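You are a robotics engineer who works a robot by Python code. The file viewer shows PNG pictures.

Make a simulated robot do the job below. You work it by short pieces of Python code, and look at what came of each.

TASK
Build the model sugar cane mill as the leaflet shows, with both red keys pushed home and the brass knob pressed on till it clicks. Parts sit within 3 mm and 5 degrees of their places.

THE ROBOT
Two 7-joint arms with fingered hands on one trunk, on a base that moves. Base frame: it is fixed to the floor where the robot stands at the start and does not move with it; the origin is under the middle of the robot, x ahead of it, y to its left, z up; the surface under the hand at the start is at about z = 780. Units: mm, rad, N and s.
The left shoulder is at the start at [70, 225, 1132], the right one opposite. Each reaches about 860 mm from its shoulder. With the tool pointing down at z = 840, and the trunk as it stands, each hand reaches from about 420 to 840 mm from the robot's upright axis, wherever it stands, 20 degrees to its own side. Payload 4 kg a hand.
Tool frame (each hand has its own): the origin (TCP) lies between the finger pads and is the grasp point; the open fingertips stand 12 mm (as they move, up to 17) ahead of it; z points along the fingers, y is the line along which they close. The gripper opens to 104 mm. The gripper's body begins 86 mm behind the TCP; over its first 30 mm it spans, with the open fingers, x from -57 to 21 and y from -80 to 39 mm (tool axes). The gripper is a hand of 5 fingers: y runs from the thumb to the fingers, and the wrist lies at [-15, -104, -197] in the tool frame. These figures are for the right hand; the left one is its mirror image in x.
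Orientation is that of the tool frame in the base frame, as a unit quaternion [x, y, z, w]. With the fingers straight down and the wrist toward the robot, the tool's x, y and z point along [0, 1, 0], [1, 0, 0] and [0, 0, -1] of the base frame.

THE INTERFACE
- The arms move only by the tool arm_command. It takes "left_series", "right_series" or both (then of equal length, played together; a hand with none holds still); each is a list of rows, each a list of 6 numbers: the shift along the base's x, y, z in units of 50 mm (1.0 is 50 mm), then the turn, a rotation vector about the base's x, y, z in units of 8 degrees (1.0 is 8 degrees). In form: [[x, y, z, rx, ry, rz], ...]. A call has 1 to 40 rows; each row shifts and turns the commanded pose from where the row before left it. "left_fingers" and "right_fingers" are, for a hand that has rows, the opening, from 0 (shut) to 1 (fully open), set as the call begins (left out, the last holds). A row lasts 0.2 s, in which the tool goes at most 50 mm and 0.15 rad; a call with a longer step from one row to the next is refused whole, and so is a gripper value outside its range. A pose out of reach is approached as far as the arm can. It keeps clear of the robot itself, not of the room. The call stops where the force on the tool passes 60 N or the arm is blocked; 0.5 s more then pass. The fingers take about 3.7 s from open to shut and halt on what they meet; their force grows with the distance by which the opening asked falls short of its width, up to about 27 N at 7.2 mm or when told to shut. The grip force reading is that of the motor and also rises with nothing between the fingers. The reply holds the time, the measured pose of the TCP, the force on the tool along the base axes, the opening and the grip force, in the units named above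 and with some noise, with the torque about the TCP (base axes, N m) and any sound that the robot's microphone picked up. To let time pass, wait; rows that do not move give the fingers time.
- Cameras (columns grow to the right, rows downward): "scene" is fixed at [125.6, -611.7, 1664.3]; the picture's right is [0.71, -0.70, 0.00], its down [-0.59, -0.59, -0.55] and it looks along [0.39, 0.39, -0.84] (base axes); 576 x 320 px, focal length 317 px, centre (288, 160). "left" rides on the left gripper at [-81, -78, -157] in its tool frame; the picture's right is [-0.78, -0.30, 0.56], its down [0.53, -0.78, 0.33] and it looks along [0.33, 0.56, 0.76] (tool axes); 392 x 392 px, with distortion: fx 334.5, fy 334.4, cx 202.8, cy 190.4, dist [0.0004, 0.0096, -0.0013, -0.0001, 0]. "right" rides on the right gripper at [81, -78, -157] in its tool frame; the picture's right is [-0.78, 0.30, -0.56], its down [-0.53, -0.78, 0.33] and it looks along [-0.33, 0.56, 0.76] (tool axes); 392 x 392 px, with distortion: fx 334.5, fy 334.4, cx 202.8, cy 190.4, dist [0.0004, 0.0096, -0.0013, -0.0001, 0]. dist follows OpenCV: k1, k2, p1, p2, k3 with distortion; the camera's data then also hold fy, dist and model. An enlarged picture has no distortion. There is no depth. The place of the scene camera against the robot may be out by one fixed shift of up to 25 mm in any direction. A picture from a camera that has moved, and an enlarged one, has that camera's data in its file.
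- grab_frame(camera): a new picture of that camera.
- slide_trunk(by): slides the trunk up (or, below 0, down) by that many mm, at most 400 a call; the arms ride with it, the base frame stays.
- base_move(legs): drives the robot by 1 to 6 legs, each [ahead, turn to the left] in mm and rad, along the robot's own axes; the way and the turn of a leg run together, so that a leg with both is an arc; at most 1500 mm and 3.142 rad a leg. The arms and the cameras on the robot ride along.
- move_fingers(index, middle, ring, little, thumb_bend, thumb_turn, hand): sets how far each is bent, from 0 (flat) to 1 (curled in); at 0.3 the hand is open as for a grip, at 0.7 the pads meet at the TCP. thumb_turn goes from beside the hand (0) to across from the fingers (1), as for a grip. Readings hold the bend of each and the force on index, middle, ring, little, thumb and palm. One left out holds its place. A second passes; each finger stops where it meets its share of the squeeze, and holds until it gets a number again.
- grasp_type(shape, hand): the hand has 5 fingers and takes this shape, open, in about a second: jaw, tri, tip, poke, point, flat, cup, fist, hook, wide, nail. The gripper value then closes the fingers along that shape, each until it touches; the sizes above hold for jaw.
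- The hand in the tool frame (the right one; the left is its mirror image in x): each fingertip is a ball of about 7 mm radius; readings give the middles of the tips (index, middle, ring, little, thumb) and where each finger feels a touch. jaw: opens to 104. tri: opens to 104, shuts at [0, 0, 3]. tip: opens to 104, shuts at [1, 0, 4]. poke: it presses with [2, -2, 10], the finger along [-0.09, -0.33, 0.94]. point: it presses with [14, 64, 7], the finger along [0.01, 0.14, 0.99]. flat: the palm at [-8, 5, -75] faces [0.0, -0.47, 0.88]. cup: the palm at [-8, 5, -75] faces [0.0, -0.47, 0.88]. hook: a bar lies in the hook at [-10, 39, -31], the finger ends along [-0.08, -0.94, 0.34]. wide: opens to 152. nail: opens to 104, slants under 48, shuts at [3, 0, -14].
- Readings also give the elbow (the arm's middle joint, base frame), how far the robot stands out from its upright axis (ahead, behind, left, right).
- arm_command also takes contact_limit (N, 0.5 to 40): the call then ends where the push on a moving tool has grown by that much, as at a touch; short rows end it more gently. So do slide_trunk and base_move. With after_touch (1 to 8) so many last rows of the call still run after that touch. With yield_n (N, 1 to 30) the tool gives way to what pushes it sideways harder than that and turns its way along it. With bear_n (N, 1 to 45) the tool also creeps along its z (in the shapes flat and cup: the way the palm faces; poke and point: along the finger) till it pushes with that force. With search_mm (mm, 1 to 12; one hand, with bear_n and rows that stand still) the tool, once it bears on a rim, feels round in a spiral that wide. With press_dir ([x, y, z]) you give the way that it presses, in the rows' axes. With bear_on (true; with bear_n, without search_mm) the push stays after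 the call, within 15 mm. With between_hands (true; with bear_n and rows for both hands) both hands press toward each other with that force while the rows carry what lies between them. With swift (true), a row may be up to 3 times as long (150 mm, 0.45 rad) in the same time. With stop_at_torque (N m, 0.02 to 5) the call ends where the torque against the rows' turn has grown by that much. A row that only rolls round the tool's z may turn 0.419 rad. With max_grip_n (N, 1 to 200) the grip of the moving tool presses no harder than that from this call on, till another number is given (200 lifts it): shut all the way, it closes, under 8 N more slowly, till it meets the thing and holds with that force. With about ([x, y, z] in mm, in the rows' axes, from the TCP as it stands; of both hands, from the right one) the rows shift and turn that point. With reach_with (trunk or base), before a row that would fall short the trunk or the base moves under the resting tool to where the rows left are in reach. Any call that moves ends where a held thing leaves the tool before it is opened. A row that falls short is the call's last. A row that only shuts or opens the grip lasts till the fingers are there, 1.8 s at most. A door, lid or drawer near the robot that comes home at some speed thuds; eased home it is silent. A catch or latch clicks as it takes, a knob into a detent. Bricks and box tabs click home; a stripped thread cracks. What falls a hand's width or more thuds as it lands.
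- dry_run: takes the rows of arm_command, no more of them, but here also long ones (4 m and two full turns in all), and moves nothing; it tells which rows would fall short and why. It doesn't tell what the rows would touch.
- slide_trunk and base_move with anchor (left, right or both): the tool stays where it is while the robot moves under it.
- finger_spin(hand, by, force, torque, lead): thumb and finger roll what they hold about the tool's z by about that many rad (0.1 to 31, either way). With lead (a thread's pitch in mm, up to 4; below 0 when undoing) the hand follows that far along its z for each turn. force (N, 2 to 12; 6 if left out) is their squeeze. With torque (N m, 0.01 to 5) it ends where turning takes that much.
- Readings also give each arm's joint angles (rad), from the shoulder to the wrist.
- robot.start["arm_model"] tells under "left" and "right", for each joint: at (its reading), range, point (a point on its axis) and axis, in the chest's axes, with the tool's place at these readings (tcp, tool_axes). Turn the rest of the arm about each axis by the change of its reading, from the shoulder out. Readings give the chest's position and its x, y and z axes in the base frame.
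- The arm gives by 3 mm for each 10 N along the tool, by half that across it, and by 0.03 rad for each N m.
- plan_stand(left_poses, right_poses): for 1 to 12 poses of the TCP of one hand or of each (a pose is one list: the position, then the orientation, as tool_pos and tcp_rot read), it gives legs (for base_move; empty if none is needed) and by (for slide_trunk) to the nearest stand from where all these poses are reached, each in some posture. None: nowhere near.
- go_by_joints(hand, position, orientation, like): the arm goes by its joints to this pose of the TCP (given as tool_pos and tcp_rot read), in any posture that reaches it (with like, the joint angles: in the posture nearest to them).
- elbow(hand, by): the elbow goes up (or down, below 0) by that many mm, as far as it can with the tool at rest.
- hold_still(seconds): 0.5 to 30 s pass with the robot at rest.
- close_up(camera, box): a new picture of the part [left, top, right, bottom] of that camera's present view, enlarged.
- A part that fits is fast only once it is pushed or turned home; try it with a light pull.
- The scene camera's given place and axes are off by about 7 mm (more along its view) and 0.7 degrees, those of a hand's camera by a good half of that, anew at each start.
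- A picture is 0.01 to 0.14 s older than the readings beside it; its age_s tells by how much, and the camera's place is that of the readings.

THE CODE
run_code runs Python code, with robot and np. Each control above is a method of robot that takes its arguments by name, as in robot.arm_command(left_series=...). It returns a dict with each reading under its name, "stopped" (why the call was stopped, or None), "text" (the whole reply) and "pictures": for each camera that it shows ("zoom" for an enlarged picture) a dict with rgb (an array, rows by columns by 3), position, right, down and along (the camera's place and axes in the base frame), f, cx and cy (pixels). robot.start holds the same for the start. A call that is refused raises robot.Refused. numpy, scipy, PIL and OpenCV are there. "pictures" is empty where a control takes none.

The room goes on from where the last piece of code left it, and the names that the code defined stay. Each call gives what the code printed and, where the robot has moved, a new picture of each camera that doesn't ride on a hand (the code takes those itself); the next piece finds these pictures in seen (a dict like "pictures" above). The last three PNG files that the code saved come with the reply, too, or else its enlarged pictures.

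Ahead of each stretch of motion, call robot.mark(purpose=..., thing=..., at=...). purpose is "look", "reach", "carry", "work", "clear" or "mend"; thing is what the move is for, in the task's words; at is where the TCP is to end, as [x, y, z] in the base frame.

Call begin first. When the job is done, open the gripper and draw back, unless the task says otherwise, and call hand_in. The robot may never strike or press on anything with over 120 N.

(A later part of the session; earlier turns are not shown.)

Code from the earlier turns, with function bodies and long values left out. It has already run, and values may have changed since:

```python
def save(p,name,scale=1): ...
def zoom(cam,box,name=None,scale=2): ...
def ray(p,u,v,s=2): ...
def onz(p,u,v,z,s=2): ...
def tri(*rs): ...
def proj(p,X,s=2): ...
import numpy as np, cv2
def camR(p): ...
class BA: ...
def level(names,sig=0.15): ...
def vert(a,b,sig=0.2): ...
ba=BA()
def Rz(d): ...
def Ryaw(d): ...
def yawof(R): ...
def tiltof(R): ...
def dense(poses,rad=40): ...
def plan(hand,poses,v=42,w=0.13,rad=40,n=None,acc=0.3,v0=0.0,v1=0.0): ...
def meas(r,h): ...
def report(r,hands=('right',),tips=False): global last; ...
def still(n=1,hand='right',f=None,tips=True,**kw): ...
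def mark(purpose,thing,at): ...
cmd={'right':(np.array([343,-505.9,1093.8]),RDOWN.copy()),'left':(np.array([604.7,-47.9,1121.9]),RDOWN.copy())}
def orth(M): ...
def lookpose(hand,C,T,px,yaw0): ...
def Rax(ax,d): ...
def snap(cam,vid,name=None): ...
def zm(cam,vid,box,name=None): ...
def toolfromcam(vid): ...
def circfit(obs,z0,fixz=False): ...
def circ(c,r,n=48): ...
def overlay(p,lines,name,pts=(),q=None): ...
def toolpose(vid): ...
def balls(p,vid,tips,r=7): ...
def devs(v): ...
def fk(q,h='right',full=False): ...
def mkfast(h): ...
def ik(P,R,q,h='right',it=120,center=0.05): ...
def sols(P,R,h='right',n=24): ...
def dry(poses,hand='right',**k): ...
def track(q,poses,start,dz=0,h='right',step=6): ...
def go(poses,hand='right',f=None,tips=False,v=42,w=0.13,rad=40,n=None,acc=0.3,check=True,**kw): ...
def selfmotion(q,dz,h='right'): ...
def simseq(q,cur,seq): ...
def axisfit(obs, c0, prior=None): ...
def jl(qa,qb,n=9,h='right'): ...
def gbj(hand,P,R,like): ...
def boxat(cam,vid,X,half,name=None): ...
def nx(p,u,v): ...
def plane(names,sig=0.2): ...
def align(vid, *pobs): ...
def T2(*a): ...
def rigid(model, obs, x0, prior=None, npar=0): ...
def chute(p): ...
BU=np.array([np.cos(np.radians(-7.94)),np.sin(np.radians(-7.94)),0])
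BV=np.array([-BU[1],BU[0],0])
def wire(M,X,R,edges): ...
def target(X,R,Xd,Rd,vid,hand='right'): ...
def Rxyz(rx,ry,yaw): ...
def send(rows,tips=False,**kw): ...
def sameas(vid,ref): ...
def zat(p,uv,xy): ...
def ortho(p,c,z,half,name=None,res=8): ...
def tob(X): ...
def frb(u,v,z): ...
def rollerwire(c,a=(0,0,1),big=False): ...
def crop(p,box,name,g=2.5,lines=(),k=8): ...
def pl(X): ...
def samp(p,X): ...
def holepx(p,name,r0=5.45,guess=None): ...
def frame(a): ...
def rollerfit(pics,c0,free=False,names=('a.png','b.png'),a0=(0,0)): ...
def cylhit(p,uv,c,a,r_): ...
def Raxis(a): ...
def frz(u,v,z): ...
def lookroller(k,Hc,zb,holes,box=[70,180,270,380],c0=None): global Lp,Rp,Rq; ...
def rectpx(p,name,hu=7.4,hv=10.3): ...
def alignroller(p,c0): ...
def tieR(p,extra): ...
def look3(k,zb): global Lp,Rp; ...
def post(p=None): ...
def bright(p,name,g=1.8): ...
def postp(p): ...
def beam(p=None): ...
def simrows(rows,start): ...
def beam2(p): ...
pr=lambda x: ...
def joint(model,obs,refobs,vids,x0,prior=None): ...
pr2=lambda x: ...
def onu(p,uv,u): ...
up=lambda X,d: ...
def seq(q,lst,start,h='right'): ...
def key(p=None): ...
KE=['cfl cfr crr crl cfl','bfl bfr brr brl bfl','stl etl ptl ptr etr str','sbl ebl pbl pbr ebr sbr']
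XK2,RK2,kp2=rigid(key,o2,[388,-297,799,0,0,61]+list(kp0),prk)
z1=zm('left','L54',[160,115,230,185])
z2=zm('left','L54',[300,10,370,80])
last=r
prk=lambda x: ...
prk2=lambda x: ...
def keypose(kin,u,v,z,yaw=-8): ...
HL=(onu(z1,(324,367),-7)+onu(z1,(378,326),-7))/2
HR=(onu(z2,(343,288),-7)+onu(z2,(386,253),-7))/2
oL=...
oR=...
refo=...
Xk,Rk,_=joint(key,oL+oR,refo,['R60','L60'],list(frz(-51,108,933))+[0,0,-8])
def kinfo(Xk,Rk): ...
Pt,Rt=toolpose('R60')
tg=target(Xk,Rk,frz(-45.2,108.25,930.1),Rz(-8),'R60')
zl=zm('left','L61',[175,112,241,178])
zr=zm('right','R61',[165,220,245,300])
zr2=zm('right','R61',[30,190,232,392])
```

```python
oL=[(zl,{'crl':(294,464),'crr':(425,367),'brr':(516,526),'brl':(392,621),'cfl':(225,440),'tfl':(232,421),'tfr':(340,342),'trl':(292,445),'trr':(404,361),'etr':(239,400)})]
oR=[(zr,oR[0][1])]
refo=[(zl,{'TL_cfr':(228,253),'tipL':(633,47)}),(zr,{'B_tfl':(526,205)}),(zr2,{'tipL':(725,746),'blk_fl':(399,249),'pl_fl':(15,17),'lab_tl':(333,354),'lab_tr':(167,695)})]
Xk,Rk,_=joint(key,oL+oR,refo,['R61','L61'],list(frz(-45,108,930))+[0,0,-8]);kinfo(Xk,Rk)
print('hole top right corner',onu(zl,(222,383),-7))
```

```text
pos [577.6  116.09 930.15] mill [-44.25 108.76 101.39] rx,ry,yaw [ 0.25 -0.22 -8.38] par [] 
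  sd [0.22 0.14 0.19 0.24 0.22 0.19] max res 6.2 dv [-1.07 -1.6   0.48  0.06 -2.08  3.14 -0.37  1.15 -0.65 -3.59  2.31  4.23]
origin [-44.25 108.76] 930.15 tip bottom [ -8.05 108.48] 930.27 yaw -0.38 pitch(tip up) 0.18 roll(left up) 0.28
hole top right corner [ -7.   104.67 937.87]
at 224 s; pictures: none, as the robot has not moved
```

```python
P,R=cmd['right']
Pk0=P.copy()
mark('work','red key',P+30.5*BU)
r=go([(P+3*BU-0.4*BV+np.array([0,0,-0.2]),R),(P+31*BU-0.6*BV+np.array([0,0,-0.5]),R)],v=3,rad=1,acc=0.4,contact_limit=6,tips=True)
print((cmd['right'][0]-Pk0)@BU, r.get('sound'), [l for l in r['text'].split('\n') if 'sound' in l or 'hear' in l or 'click' in l])
pR=snap('right','R62');pL=snap('left','L62','c.png');sameas('L62','L61')
zl=zm('left','L62',[165,112,231,178]);bright(zl,'a.png',1.6)
zr=zm('right','R62',[165,220,245,300]);bright(zr,'b.png',1.6)
```

```text
t 226.6 stopped None ["right joints allow a turn about the tool's z of: [2.269, -0.524]"]
  right pos [610.4 111.5 943.7] dev [-0.04  1.55  1.53] yaw 83.5 tilt [1.81 1.62] F [0.2, 0.1, 1.9] T [0.0, 0.05, -0.03] w 14.6 g 12.1 ff [9.7, 0.0, 0.1, 0.1, 11.0, 0.0]
    right_touch [[1.5, 5.9, 2.6], None, None, None, [1.4, -7.3, 2.5]]
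    right joints allow a turn about the tool's z of [2.269, -0.524]
   tips [[1.3, 11.5, 3.4], [-7.7, -2.0, -57.6], [-26.0, -4.2, -65.5], [-36.7, -5.4, -69.7], [0.5, -12.6, 2.2]] bend [0.68, 1.0, 1.0, 1.0, 0.65, 1.0] q [1.508, 0.073, -1.41, 0.986, 1.792, -1.084, -0.641] elbow [399.9, -226.5, 1112.1] chest [-1.2, -0.1, 1129.5]
30.999999999996675 None []
at 227 s; pictures: scene, c.png, a.png, b.png
```

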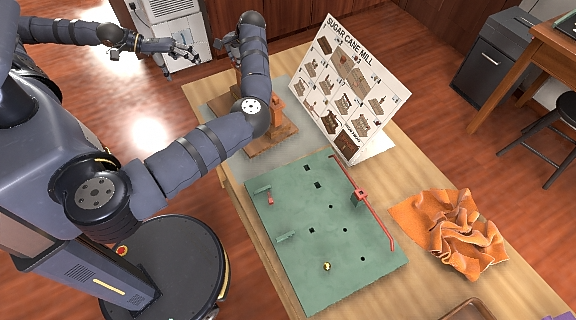

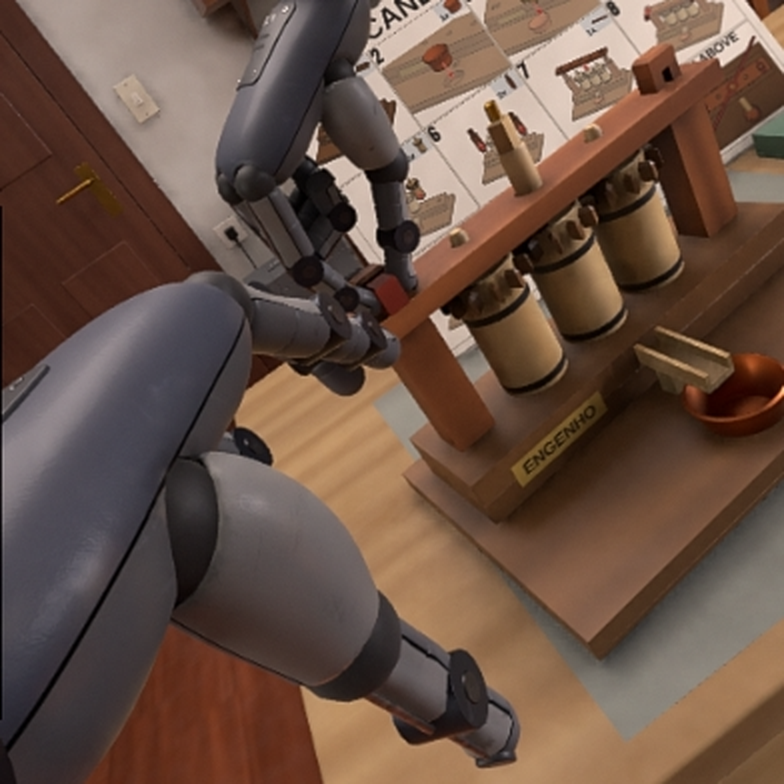

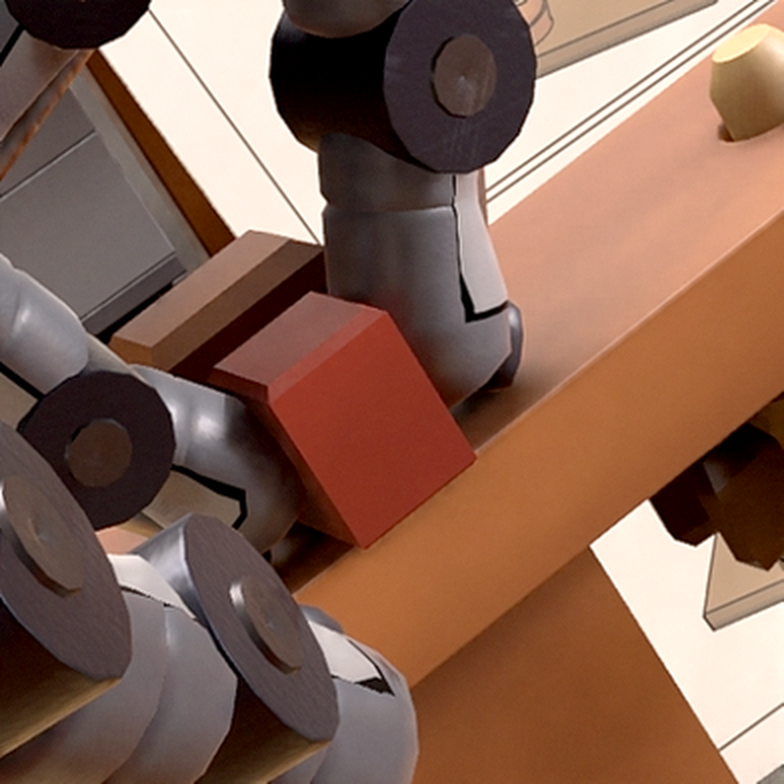

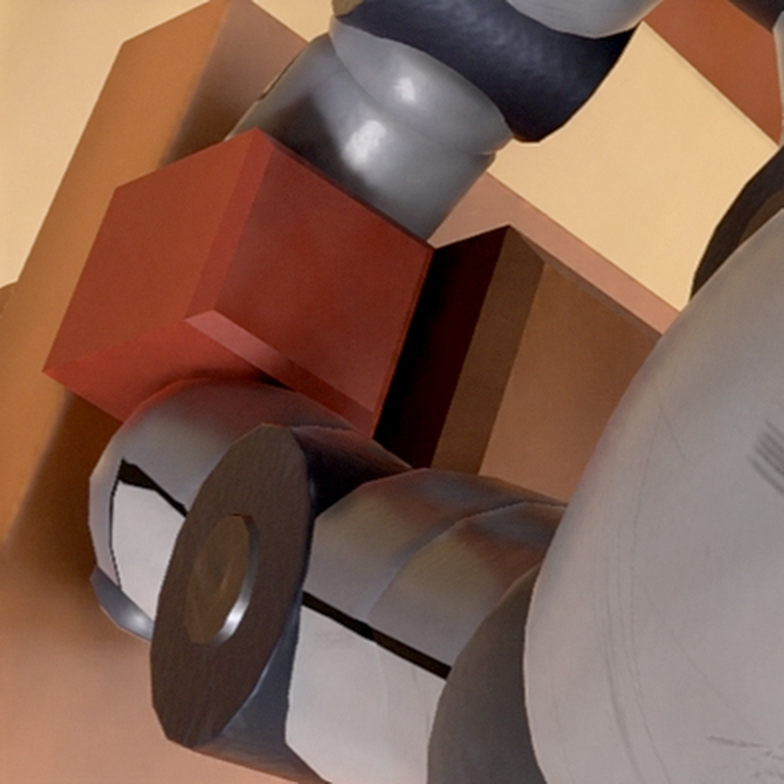

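```python
print(r['text'])
def keyten(p):
    M=key(); g,dv_,dz=p
    # tenon in the key frame: front face at x=7+g
    for a,x_ in (('f',7.02+g),('b',21.02+g)):
        for b,sv in (('l',1),('r',-1)):
            M['Tc'+a+b]=[x_,sv*10.05+dv_,17.4+dz];M['Tt'+a+b]=[x_+(2 if a=='f' else -2),sv*8.05+dv_,19.4+dz]
    return M
oL=[(zl,{'crl':(269,406),'crr':(386,312),'brr':(477,459),'brl':(365,549),'cfl':(207,384),'tfl':(214,367),'tfr':(311,292),'trl':(267,388),'trr':(368,307),'Tcfl':(161,372),'Ttfl':(153,346),'Ttfr':(291,239),'Ttbr':(249,231),'Tcbl':(109,349)})]
oR=[(zr,{'crl':(257,127),'cfl':(435,249),'crr':(185,321),'brr':(43,371),'brl':(118,188),'cfr':(374,437),'trr':(214,309),'Tcfl':(508,225),'Ttfl':(542,264),('Tcfl','Tcfr'):[(435,468)],('Ttfl','Ttfr'):[(479,475)]})]
refo=[]
Xk,Rk,gp=joint(keyten,oL+oR,refo,['R62','L62'],list(frz(-15,108,930))+[0,0,-8,1,0,0]);kinfo(Xk,Rk)
```

```text
clock: 226.6
left_tool_pos: [462.2, 205.3, 943.5]
left_tcp_rot: [0.856, 0.451, 0.038, 0.249]
left_contact_force: [-0.2, -0.4, 0.0]
left_torque: [0.0, -0.02, 0.03]
left_grip_width: 102.1
left_grasp_force: 0.1
left_shape: tri
left_bend: [0.31, 0.3, 0.95, 0.96, 0.3, 0.97]
left_finger forces: [0.1, 0.1, 0.1, 0.1, 0.0, 0.0]
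left_fingertips: [[-9.3, 59.3, 2.9], [7.7, 59.1, 3.9], [24.9, -6.4, -53.9], [35.8, -7.7, -61.7], [-0.6, -59.7, 1.3]]
left_joint angles: [0.398, 1.44, -0.579, 2.302, 1.166, -0.391, 0.393]
left_elbow: [105.2, 548.7, 1087.0]
right_tool_pos: [610.4, 111.5, 943.7]
right_tcp_rot: [0.057, 0.998, 0.015, 0.015]
right_contact_force: [0.2, 0.1, 1.9]
right_torque: [0.0, 0.05, -0.03]
right_grip_width: 14.6
right_grasp_force: 12.1
right_shape: tip
right_bend: [0.68, 1.0, 1.0, 1.0, 0.65, 1.0]
right_finger forces: [9.7, 0.0, 0.1, 0.1, 11.0, 0.0]
right_fingertips: [[1.3, 11.5, 3.4], [-7.7, -2.0, -57.6], [-26.0, -4.2, -65.5], [-36.7, -5.4, -69.7], [0.5, -12.6, 2.2]]
right_touch: [[1.5, 5.9, 2.6], -, -, -, [1.4, -7.3, 2.5]]
right_joint angles: [1.508, 0.073, -1.41, 0.986, 1.792, -1.084, -0.641]
right_elbow: [399.9, -226.5, 1112.1]
right joints allow a turn about the tool's z of: [2.269, -0.524]
trunk travel left (down, up): [-625.0, 315.0]
robot x, y, heading: [0.3, -2.3, 0.0]
stands out: [672.0, 270.0, 623.0, 308.0]
chest position: [-1.2, -0.1, 1129.5]
chest axes: [[1.0, 0.0, 0.0001], [0.0, 1.0, -0.0002], [-0.0001, 0.0002, 1.0]]
pos [607.2  111.34 930.18] mill [-14.27 108.14 101.41] rx,ry,yaw [-0.15  0.38 -7.67] par [ 3.21 -0.67  0.01] 
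  sd [1.07 1.16 1.01 0.29 0.34 0.3  0.13 0.11 0.16] max res 10.9 dv [ 0.55 -1.    0.57  0.41 -0.32 -1.86 -0.55  1.   -0.57  0.27  1.19  2.76]
origin [-14.27 108.14] 930.18 tip bottom [ 21.93 108.31] 929.95 yaw 0.33 pitch(tip up) -0.36 roll(left up) -0.20
at 227 s; pictures: none, as the robot has not moved
```

```python
P,R=cmd['right']
r=still(1,f=23)
r=go([(P-5.5*BU+np.array([0,0,-0.5]),R)],n=3,tips=True)
pR=snap('right','R63');pL=snap('left','L63');sameas('L63','L61')
zl=zm('left','L63',[165,112,231,178]);bright(zl,'a.png',1.6)
zr=zm('right','R63',[165,220,245,300]);bright(zr,'b.png',1.6)
```

```text
t 227.7 stopped None ["right joints allow a turn about the tool's z of: [2.269, -0.524]"]
  right pos [610.6 111.4 943.4] dev [0.16 1.45 1.23] yaw 83.5 tilt [1.81 1.62] F [-0.8, -0.3, -0.2] T [-0.02, 0.03, 0.0] w 21.6 g 0.0 ff [0.0, 0.0, 0.0, 0.0, 1.0, 0.0]
    right_mean force [-0.92, 0.24, 0.99]
    right_touch [None, None, None, None, [2.3, -16.2, 7.5]]
    right joints allow a turn about the tool's z of [2.269, -0.524]
   tips [[1.0, 14.1, 3.0], [-7.7, -2.0, -57.6], [-26.0, -4.2, -65.5], [-36.7, -5.4, -69.7], [1.8, -15.6, 1.7]] bend [0.65, 1.0, 1.0, 1.0, 0.62, 1.0] q [1.508, 0.073, -1.41, 0.986, 1.791, -1.084, -0.639] elbow [399.6, -230.3, 1112.5] chest [-1.1, -0.1, 1129.5]
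t 228.6 stopped None ["right joints allow a turn about the tool's z of: [2.269, -0.524]"]
  right pos [606.8 112.1 943.7] dev [1.81 1.39 2.03] yaw 83.5 tilt [2.04 1.49] F [0.1, 0.7, 1.9] T [-0.05, 0.04, -0.01] w 22.2 g 0.0 ff [0.0, 0.0, 0.1, 0.0, 2.6, 0.0]
    right_touch [None, None, None, None, [2.6, -18.7, 10.4]]
    right joints allow a turn about the tool's z of [2.269, -0.524]
   tips [[1.0, 14.1, 3.0], [-7.7, -2.0, -57.6], [-26.0, -4.2, -65.5], [-36.7, -5.4, -69.7], [0.2, -16.5, 2.7]] bend [0.65, 1.0, 1.0, 1.0, 0.61, 1.0] q [1.506, 0.082, -1.414, 1.014, 1.782, -1.077, -0.62] elbow [402.3, -233.0, 1111.3] chest [-1.1, -0.2, 1129.6]
at 229 s; pictures: scene, a.png, b.png
```

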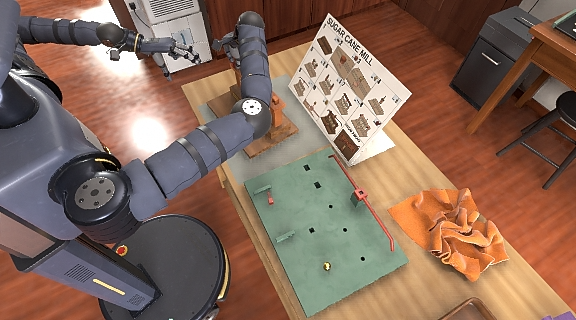

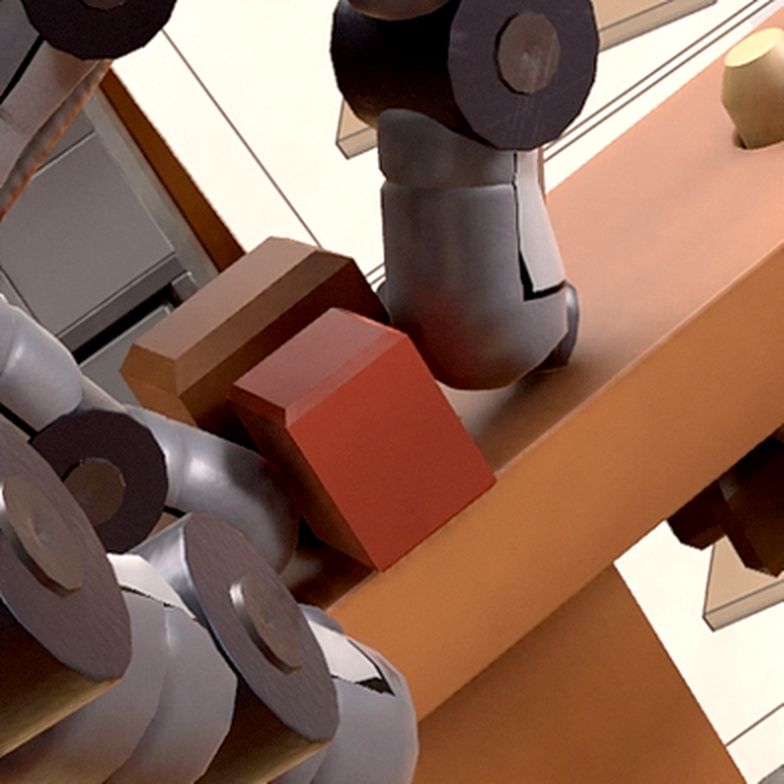

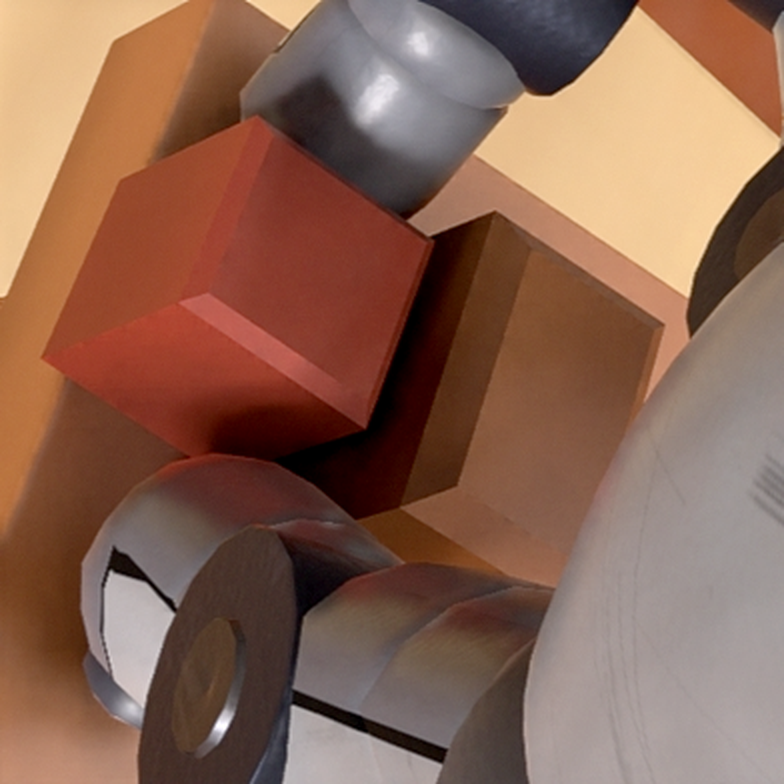

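```python
P,R=cmd['right']
r=go([(P-0.5*BU+np.array([0,0,1.2]),R),(P-5.0*BU+np.array([0,0,1.2]),R)],n=4,rad=0.5,tips=True)
pR=snap('right','R64');pL=snap('left','L64');sameas('L64','L61')
zl=zm('left','L64',[165,112,231,178]);bright(zl,'a.png',1.6)
zr=zm('right','R64',[165,220,245,300]);bright(zr,'b.png',1.6)
```

```text
t 229.8 stopped None ["right joints allow a turn about the tool's z of: [2.269, -0.524]"]
  right pos [601.9 112.5 943.7] dev [1.86 1.1  0.83] yaw 83.6 tilt [1.81 1.62] F [-0.8, -0.6, 1.4] T [0.02, -0.01, -0.01] w 20.9 g 0.1 ff [0.1, 0.1, 0.1, 0.0, 0.3, 0.0]
    right joints allow a turn about the tool's z of [2.269, -0.524]
   tips [[1.0, 14.1, 3.0], [-7.7, -2.0, -57.6], [-26.0, -4.2, -65.5], [-36.7, -5.4, -69.7], [2.6, -15.7, 2.3]] bend [0.65, 1.0, 1.0, 1.0, 0.62, 1.0] q [1.506, 0.094, -1.415, 1.047, 1.775, -1.072, -0.595] elbow [399.8, -238.4, 1112.9] chest [-1.0, -0.1, 1129.5]
at 230 s; pictures: scene, a.png, b.png
```

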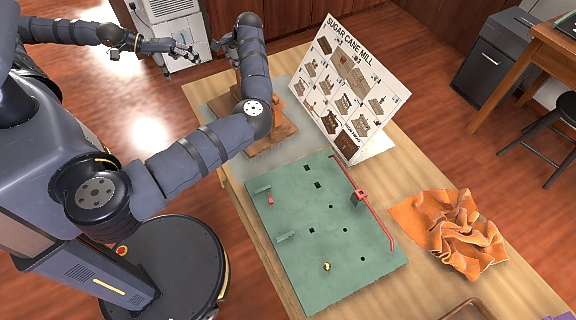

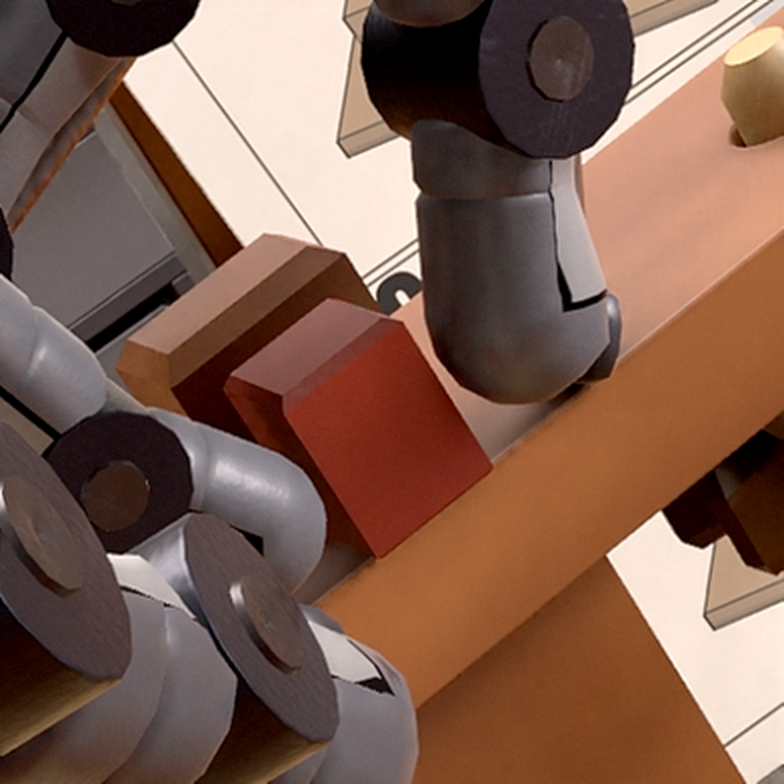

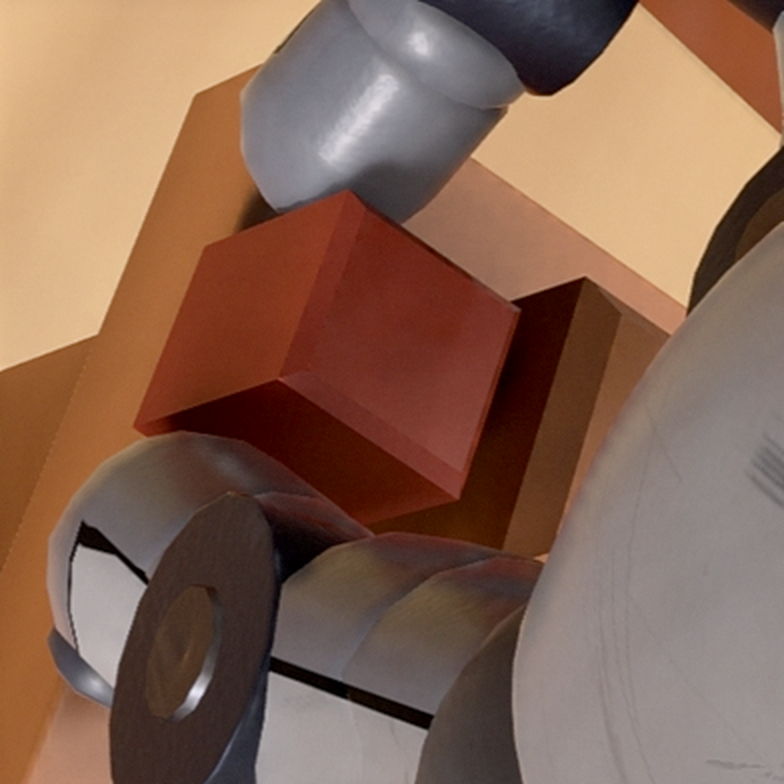

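```python
oL=[(zl,{'crl':(285,416),'crr':(402,322),'brr':(493,468),'brl':(380,559),'cfl':(224,391),'tfl':(230,374),'tfr':(327,298),'trl':(283,397),'trr':(384,316),'Tcfl':(171,389),'Ttfl':(165,355),'Ttfr':(308,243),'Ttbr':(265,234),'Tcbl':(116,365),'Tcfr':(347,253)})]
oR=[(zr,{'crl':(350,190),'cfl':(521,311),'crr':(279,379),'brr':(133,428),'brl':(205,247),'cfr':(459,498),'trr':(308,369),'Tcfl':(586,276),'Ttfl':(620,309),('Tcfl','Tcfr'):[(503,547)]})]
def keyten(p):
    M=key(); g,dv_,dz=p
    for a,x_ in (('f',7.02+g),('b',21.02+g)):
        for b,sv in (('l',1),('r',-1)):
            M['Tc'+a+b]=[x_,sv*10.05+dv_,17.4+dz];M['Tt'+a+b]=[x_+(1.5 if a=='f' else -1.5),sv*8.55+dv_,19.4+dz]
    return M
Xk,Rk,gp=joint(keyten,oL+oR,[(zl,{'TL_cfr':(347,253)})],['R64','L64'],list(frz(-15,108,930))+[0,0,-8,1,0,0]);kinfo(Xk,Rk)
Pt,Rt=toolpose('R64');tips=np.array(last['right_fingertips'])
for i in (0,4): print(i,'in key frame',Rk.T@(Pt+Rt@tips[i]-Xk))
```

```text
pos [605.76 111.62 929.39] mill [-15.74 108.22 100.62] rx,ry,yaw [-0.29  0.29 -8.71] par [ 2.58 -0.17  0.18] 
  sd [0.91 0.43 0.38 0.27 0.3  0.26 0.13 0.1  0.14] max res 6.4 dv [-0.15 -1.3  -0.03 -0.31 -0.8   0.53  0.07  1.49 -0.29  0.39  1.88  1.72]
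origin [-15.74 108.22] 929.39 tip bottom [ 20.45 107.73] 929.23 yaw -0.71 pitch(tip up) -0.24 roll(left up) -0.33
0 in key frame [-5.17 13.25 11.1 ]
4 in key frame [ -5.65 -16.6   10.71]
at 230 s; pictures: none, as the robot has not moved
```

```python
P,R=cmd['right']
r=go([(P+3.0*BU+1.3*BV,R)],n=2)
r=still(1,f=0,max_grip_n=16)
P,R=cmd['right'];Pk0=P.copy()
r=go([(P+8*BU,R)],v=1.2,acc=0.5,contact_limit=5,tips=True)
print((cmd['right'][0]-Pk0)@BU,[l for l in r['text'].split('\n') if not l.startswith(('left_','right_','chest','trunk','robot','stands','clock'))])
pR=snap('right','R65');pL=snap('left','L65','c.png');sameas('L65','L61')
zl=zm('left','L65',[165,112,231,178]);bright(zl,'a.png',1.6)
zr=zm('right','R65',[165,220,245,300]);bright(zr,'b.png',1.6)
```

```text
t 230.7 stopped None ["right joints allow a turn about the tool's z of: [2.269, -0.524]"]
  right pos [603.8 113.2 944.7] dev [0.61 0.93 1.83] yaw 83.7 tilt [1.81 1.62] F [-0.3, 1.1, 0.3] T [0.0, 0.0, -0.01] w 22.3 g 0.1 ff [0.0, 0.0, 0.1, 0.1, 1.2, 0.0]
    right_touch [None, None, None, None, [3.8, -21.5, 12.3]]
    right joints allow a turn about the tool's z of [2.269, -0.524]
t 232.0 stopped None ["right joints allow a turn about the tool's z of: [2.269, -0.524]"]
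  right pos [605.  112.6 944.8] dev [1.81 0.33 1.93] yaw 83.6 tilt [1.92 1.5 ] F [-0.3, -0.7, -0.3] T [-0.03, 0.01, -0.03] w 7.1 g 15.7 ff [15.5, 0.1, 0.0, 0.0, 17.0, 0.0]
    right_mean force [-0.15, -0.44, 1.67]
    right_touch [[1.5, 5.1, 3.6], None, None, None, [0.4, -7.9, 4.2]]
    right joints allow a turn about the tool's z of [2.269, -0.524]
   tips [[2.4, 8.4, 3.4], [-8.3, -4.3, -51.4], [-24.9, -6.9, -59.2], [-36.0, -7.2, -66.5], [0.4, -13.0, 2.9]] bend [0.68, 0.96, 0.98, 0.99, 0.66, 1.0] q [1.508, 0.086, -1.412, 1.026, 1.778, -1.077, -0.609] elbow [401.4, -230.4, 1112.5] chest [-1.0, -0.2, 1129.5]
t 234.0 stopped None ["right joints allow a turn about the tool's z of: [2.269, -0.524]"]
  right pos [610.7 111.5 946.2] dev [-0.42  0.33  3.33] yaw 83.6 tilt [1.93 1.61] F [-1.4, -0.5, 2.5] T [-0.02, 0.02, -0.03] w 7.0 g 15.9 ff [15.8, 0.1, 0.0, 0.0, 19.4, 0.0]
    right_touch [[2.8, 6.4, 3.7], None, None, None, [1.2, -8.6, 4.2]]
    right joints allow a turn about the tool's z of [2.269, -0.524]
   tips [[2.0, 10.5, 3.8], [-7.7, -3.0, -57.5], [-25.1, -4.3, -64.9], [-37.7, -4.7, -71.0], [0.7, -12.1, 3.2]] bend [0.67, 1.0, 1.0, 1.0, 0.66, 1.0] q [1.506, 0.066, -1.401, 0.972, 1.785, -1.091, -0.644] elbow [398.3, -226.3, 1114.9] chest [0.2, 0.5, 1128.3]
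8.000000000000012 ["right joints allow a turn about the tool's z of: [2.269, -0.524]"]
at 234 s; pictures: scene, c.png, a.png, b.png
```

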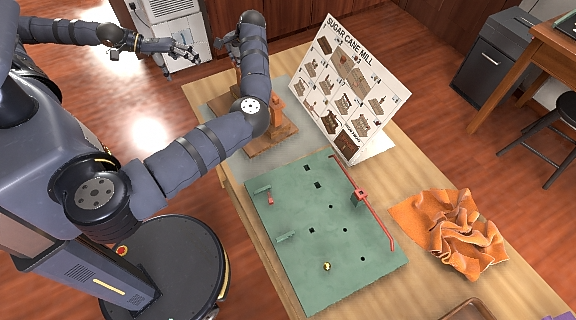

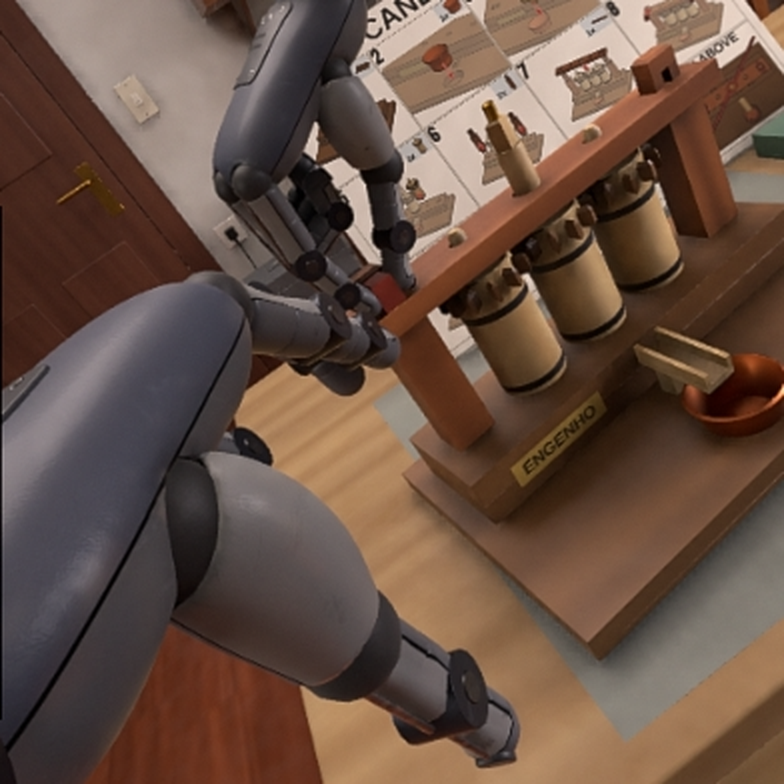

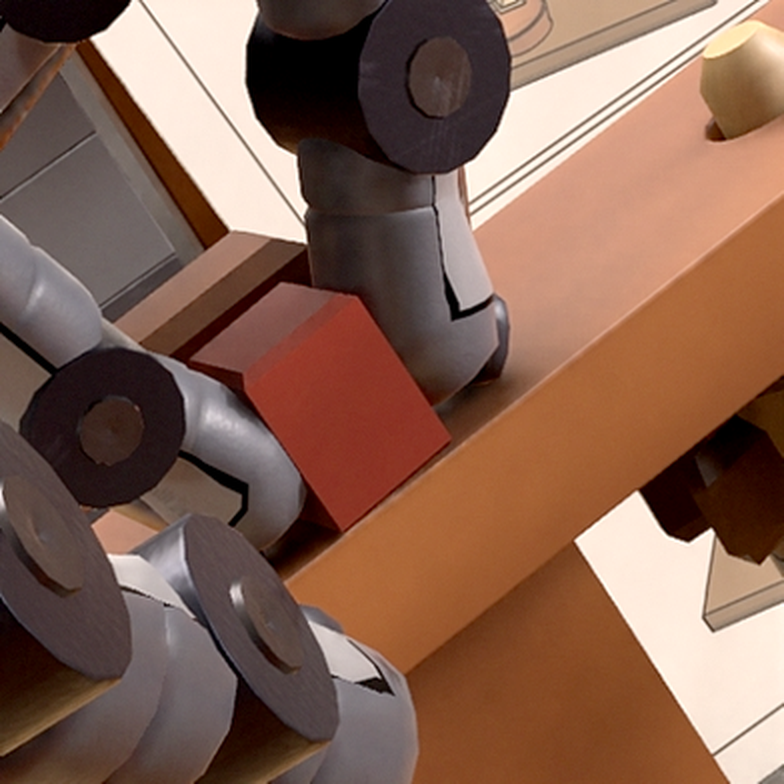

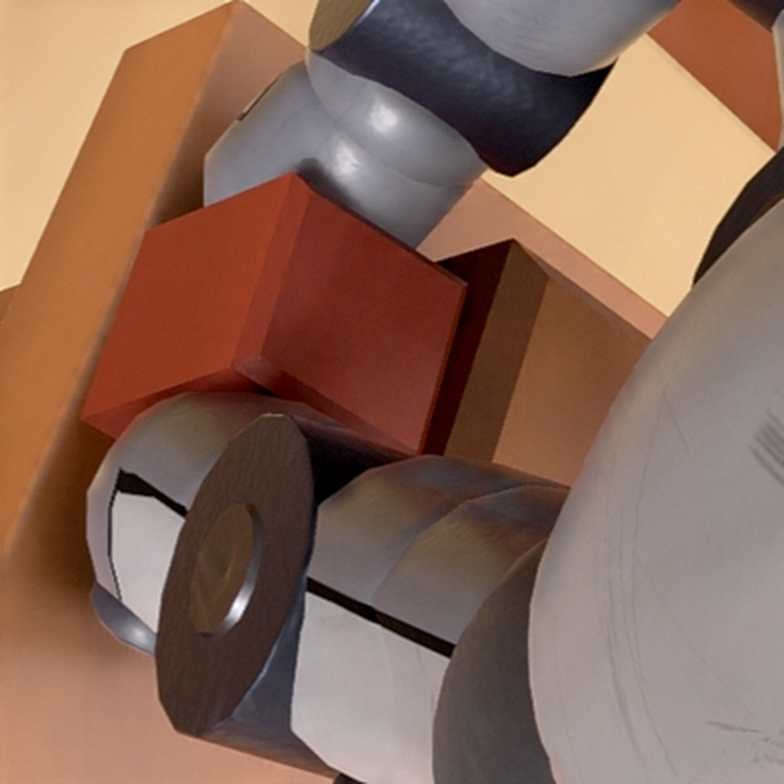

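```python
oL=[(zl,{'crl':(246,391),'crr':(358,296),'brr':(452,440),'brl':(342,532),'cfl':(183,370),'tfl':(190,356),'tfr':(283,282),'trl':(242,373),'trr':(340,292),'Ttfr':(275,238),'Ttbr':(234,230),('Tcfl','Tcfr'):[(175,352),(305,252)]})]
oR=[(zr,{'crl':(295,172),'cfl':(468,284),'crr':(232,363),'brr':(82,417),'brl':(148,231),'trr':(261,353),('cfl','cfr'):[(422,452)],'Tcfl':(514,238),'Ttfl':(548,274),('Tcfl','Tcfr'):[(442,453)],('Ttfl','Ttfr'):[(493,462)]})]
Xk,Rk,gp=joint(keyten,oL+oR,[],['R65','L65'],list(frz(-15,108,930))+[0,0,-8,1,0,0]);kinfo(Xk,Rk)
Pt,Rt=toolpose('R65');tips=np.array(last['right_fingertips'])
for i in (0,4): print(i,'in key frame',Rk.T@(Pt+Rt@tips[i]-Xk))
z3=zm('left','L65',[190,180,290,280],'a.png')
```

```text
pos [612.4  111.71 930.94] mill [ -9.17 109.23 102.17] rx,ry,yaw [-0.94  1.5  -6.81] par [ 1.44  0.26 -0.83] 
  sd [1.03 1.08 1.04 0.29 0.33 0.32 0.15 0.14 0.16] max res 10.9 dv [-0.07 -0.64  0.62  2.11 -0.38 -1.32  0.07  0.64 -0.62 -1.13  1.56  3.01]
origin [ -9.17 109.23] 930.94 tip bottom [ 27.01 109.93] 930.06 yaw 1.18 pitch(tip up) -1.38 roll(left up) -1.11
0 in key frame [-1.9  10.61 10.23]
4 in key frame [ -0.54 -11.99   9.73]
at 234 s; pictures: a.png
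```

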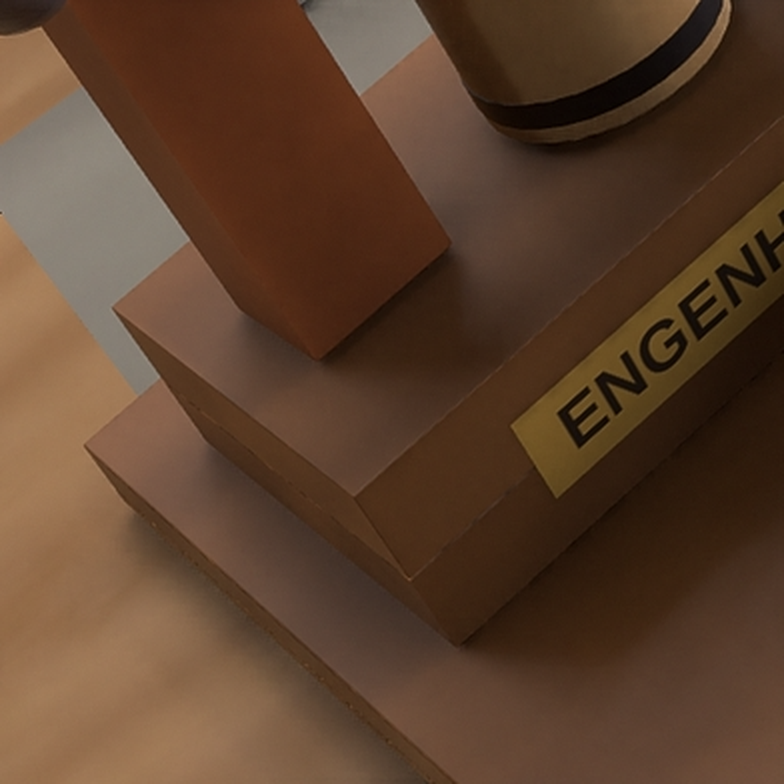

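```python
P,R=cmd['right']
mark('clear','red key',frz(-60,80,985))
r=go([(P-6.0*BU+np.array([0,0,1.0]),R)],v=2,acc=0.5)
r=still(1,f=28)
pL=snap('left','L66');sameas('L66','L61');pR=snap('right','R66')
zl=zm('left','L66',[165,112,231,178]);bright(zl,'a.png',1.6)
zr=zm('right','R66',[165,220,245,300]);bright(zr,'b.png',1.6)
```

```text
t 235.2 stopped None ["right joints allow a turn about the tool's z of: [2.269, -0.524]"]
  right pos [606.6 112.2 946.3] dev [1.43 0.21 2.43] yaw 83.6 tilt [1.93 1.61] F [0.5, 0.1, -0.8] T [-0.04, 0.05, 0.01] w 7.0 g 16.2 ff [15.7, 0.0, 0.1, 0.0, 16.1, 0.1]
    right_touch [[2.1, 6.0, 3.5], None, None, None, [0.2, -7.4, 2.7]]
    right joints allow a turn about the tool's z of [2.269, -0.524]
t 236.7 stopped None ["right joints allow a turn about the tool's z of: [2.269, -0.524]"]
  right pos [606.6 112.5 946.6] dev [1.43 0.51 2.73] yaw 83.6 tilt [1.93 1.61] F [0.6, 1.0, -0.2] T [0.0, 0.03, 0.03] w 27.2 g 0.0 ff [0.0, 0.0, 0.0, 0.0, 0.1, 0.1]
    right_mean force [0.06, -0.28, -0.21]
    right joints allow a turn about the tool's z of [2.269, -0.524]
   tips [[-0.8, 20.4, 4.2], [-8.3, -4.1, -48.5], [-25.3, -7.4, -58.2], [-37.4, -7.7, -63.1], [-0.6, -21.7, 3.1]] bend [0.58, 0.94, 0.97, 0.97, 0.59, 1.0] q [1.506, 0.08, -1.403, 1.014, 1.777, -1.084, -0.618] elbow [399.4, -232.5, 1109.4] chest [0.3, 0.5, 1128.9]
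at 237 s; pictures: scene, a.png, b.png
```

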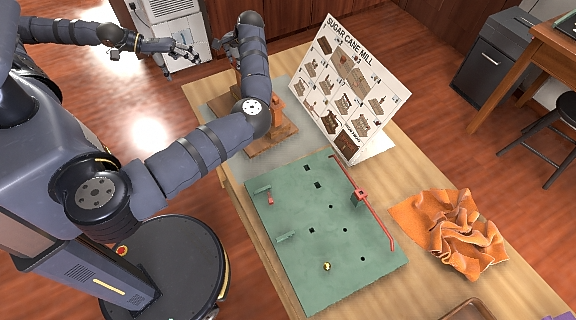

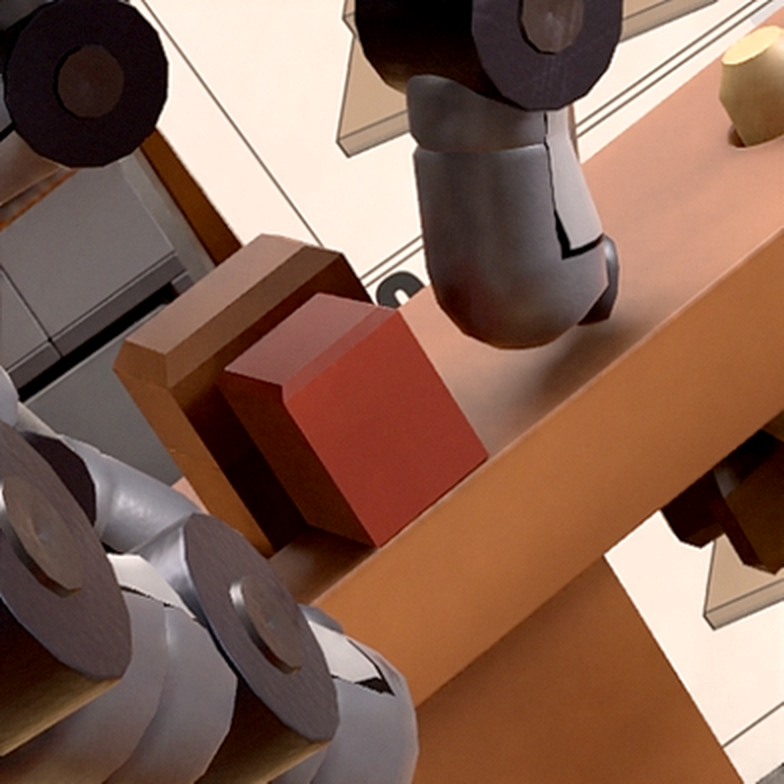

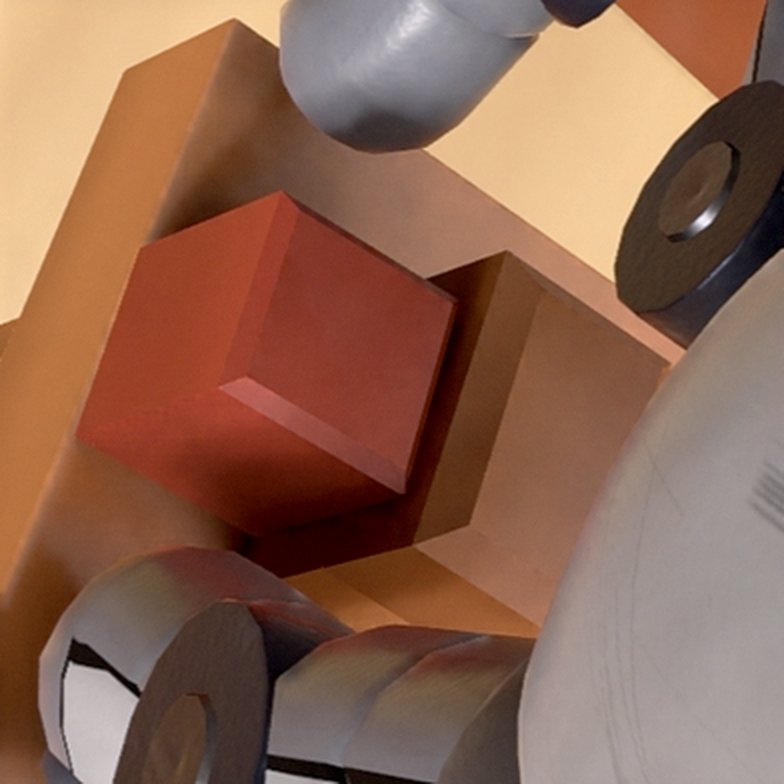

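```python
P,R=cmd['right']
dK2=RK2[:,0];nK2=RK2[:,1]
Pg=XK2-1.0*dK2-np.array([1.0,0.5,0]);Pg[2]=838
poses=[(up(P,22)-6*BU,R),(frz(-70,50,975),Ryaw(88)),(np.array([450,-170,925.]),Ryaw(125)),(up(Pg,25),Ryaw(151.2)),(Pg,Ryaw(151.2))]
print(track(last['right_joint angles'],poses,cmd['right']))
mark('reach','red key',np.r_[XK2[:2],814.5])
r=go(poses,v=36,rad=25,tips=True)
pR=snap('right','R67','a.png')
za=boxat('right','R67',XK2+10*dK2+np.array([0,0,12]),55,'b.png')
```

```text
(array([ 1.19,  1.09, -1.37,  1.75,  1.96, -1.73, -1.97]), np.float64(0.25), np.float64(0.001), array([ 229., -508., 1072.]))
t 240.7 stopped None ["right joints allow a turn about the tool's z of: [4.363, -1.571]"]
  right pos [ 387.4 -297.8  838.6] dev [1.46 0.99 0.6 ] yaw 151.3 tilt [0.12 0.47] F [0.3, -0.2, -0.6] T [-0.01, 0.0, 0.02] w 27.5 g 0.1 ff [0.1, 0.0, 0.0, 0.0, 0.1, 0.0]
    right joints allow a turn about the tool's z of [4.363, -1.571]
   tips [[-0.8, 20.4, 4.2], [-7.6, -4.1, -46.6], [-25.2, -6.6, -55.8], [-37.5, -8.4, -62.0], [-0.6, -21.7, 3.1]] bend [0.58, 0.93, 0.95, 0.96, 0.59, 1.0] q [1.204, 1.091, -1.382, 1.754, 1.976, -1.721, -1.97] elbow [233.1, -509.0, 1072.9] chest [-0.6, 0.6, 1130.5]
at 241 s; pictures: scene, a.png, b.png
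```

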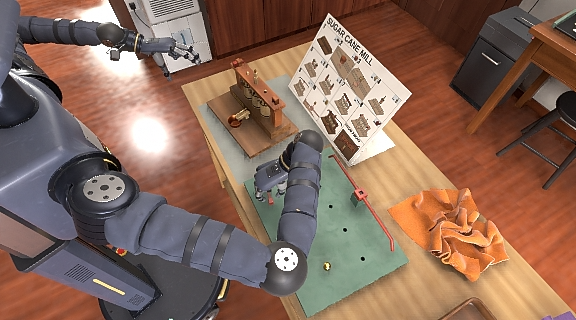

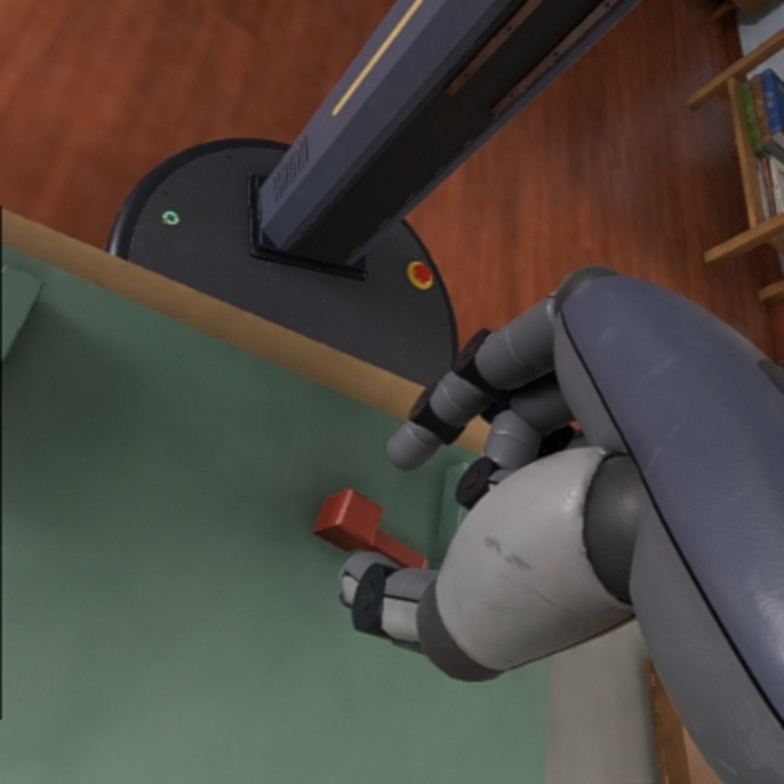

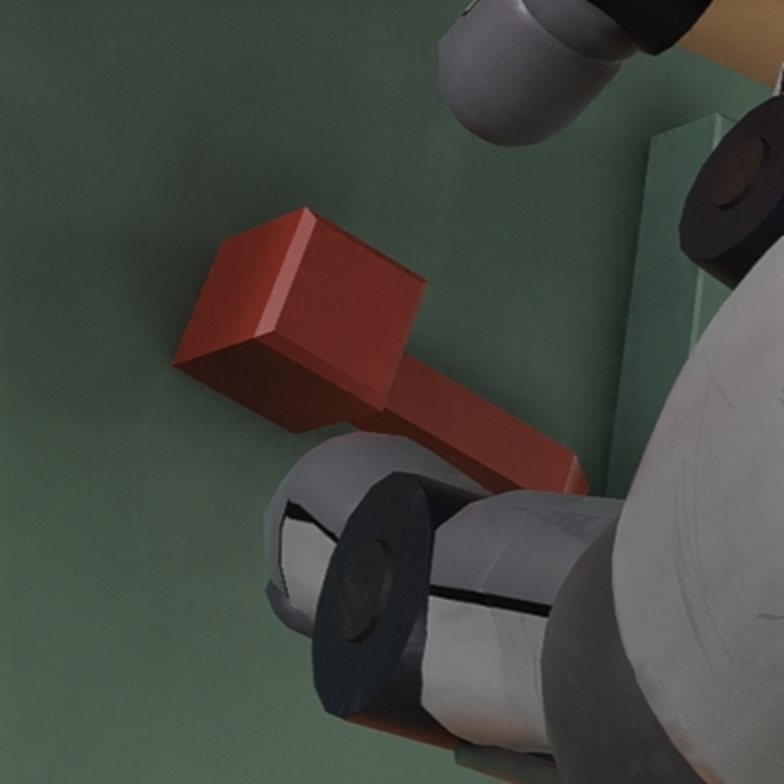

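```python
o3=[(za,{'crl':(306,206),'cfl':(429,282),'crr':(254,336),'brr':(171,364),'brl':(224,241),'bfr':(293,434),'cfr':(383,412),'trr':(274,331),'etl':(576,453),('stl','etl'):[(406,352)],('sbr','ebr'):[(350,424)]})]
X_,R_,_=rigid(key,o3,list(XK2)+[0,0,61],prk2)
Pt,Rt=toolpose('R67');devs('R67')
tips=np.array(last['right_fingertips'])
for i in (0,4): print(i,'in key frame',R_.T@(Pt+Rt@tips[i]-X_))
print('tcp in key',R_.T@(Pt-X_), yawof(Rt))
```

```text
pos [ 385.32 -295.58  799.26] rx,ry,yaw [-0.01 -0.01 60.96] par [] 
   sd [0.07 0.22 0.34 0.1  0.1  0.2 ] max res px 3.9
R67 cam-cmd [0.74 1.71 0.35] [ 8.84 -3.98  1.03] meas-cmd [1.46 0.99 0.6 ] [ 8.22 -2.11  2.41]
0 in key frame [ 0.08 18.48 34.92]
4 in key frame [  0.09 -23.63  35.97]
tcp in key [-0.66 -1.93 39.09] 151.25944943617853
at 241 s; pictures: none, as the robot has not moved
```

```python
P,R=cmd['right']
P1=P-1.0*dK2+1.7*nK2+np.array([0,0,-24.0])
r=go([(P1,R)],v=5,acc=0.4,contact_limit=4,tips=True)
r=still(1,f=0,max_grip_n=12)
pR=snap('right','R68')
zr=zm('right','R68',[165,220,245,300]);bright(zr,'b.png',1.4)
```

```text
t 242.4 stopped None ["right joints allow a turn about the tool's z of: [4.363, -1.571]"]
  right pos [ 384.6 -299.1  814.7] dev [ 0.64 -0.26  0.7 ] yaw 151.1 tilt [0.02 0.41] F [-0.8, -0.2, 0.1] T [-0.04, -0.01, -0.01] w 27.5 g 0.1 ff [0.0, 0.0, 0.1, 0.1, 0.0, 0.1]
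    right joints allow a turn about the tool's z of [4.363, -1.571]
   tips [[-0.8, 20.4, 4.2], [-7.6, -4.1, -46.6], [-25.2, -6.6, -55.8], [-37.5, -8.4, -62.0], [-0.6, -21.7, 3.1]] bend [0.58, 0.93, 0.95, 0.96, 0.59, 1.0] q [1.161, 1.084, -1.395, 1.738, 1.943, -1.682, -2.0] elbow [229.3, -508.1, 1064.7] chest [-0.6, 0.6, 1130.5]
t 243.9 stopped None ["right joints allow a turn about the tool's z of: [4.363, -1.571]"]
  right pos [ 384.6 -299.   814.8] dev [ 0.64 -0.16  0.8 ] yaw 151.1 tilt [0.02 0.41] F [0.3, 0.8, 0.0] T [-0.02, -0.01, 0.03] w 7.4 g 12.1 ff [11.8, 0.1, 0.0, 0.0, 11.8, 0.1]
    right_mean force [-0.19, -0.04, 0.13]
    right_touch [[0.0, 4.4, 4.4], None, None, None, [0.6, -8.5, 2.8]]
    right joints allow a turn about the tool's z of [4.363, -1.571]
   tips [[0.8, 9.3, 3.9], [-8.3, -3.7, -52.2], [-23.5, -6.8, -59.4], [-36.8, -6.7, -65.1], [0.7, -12.7, 3.7]] bend [0.67, 0.96, 0.98, 0.99, 0.66, 1.0] q [1.161, 1.082, -1.395, 1.738, 1.943, -1.682, -2.0] elbow [229.3, -508.1, 1064.7] chest [-0.7, 0.6, 1130.5]
at 244 s; pictures: scene, b.png
```

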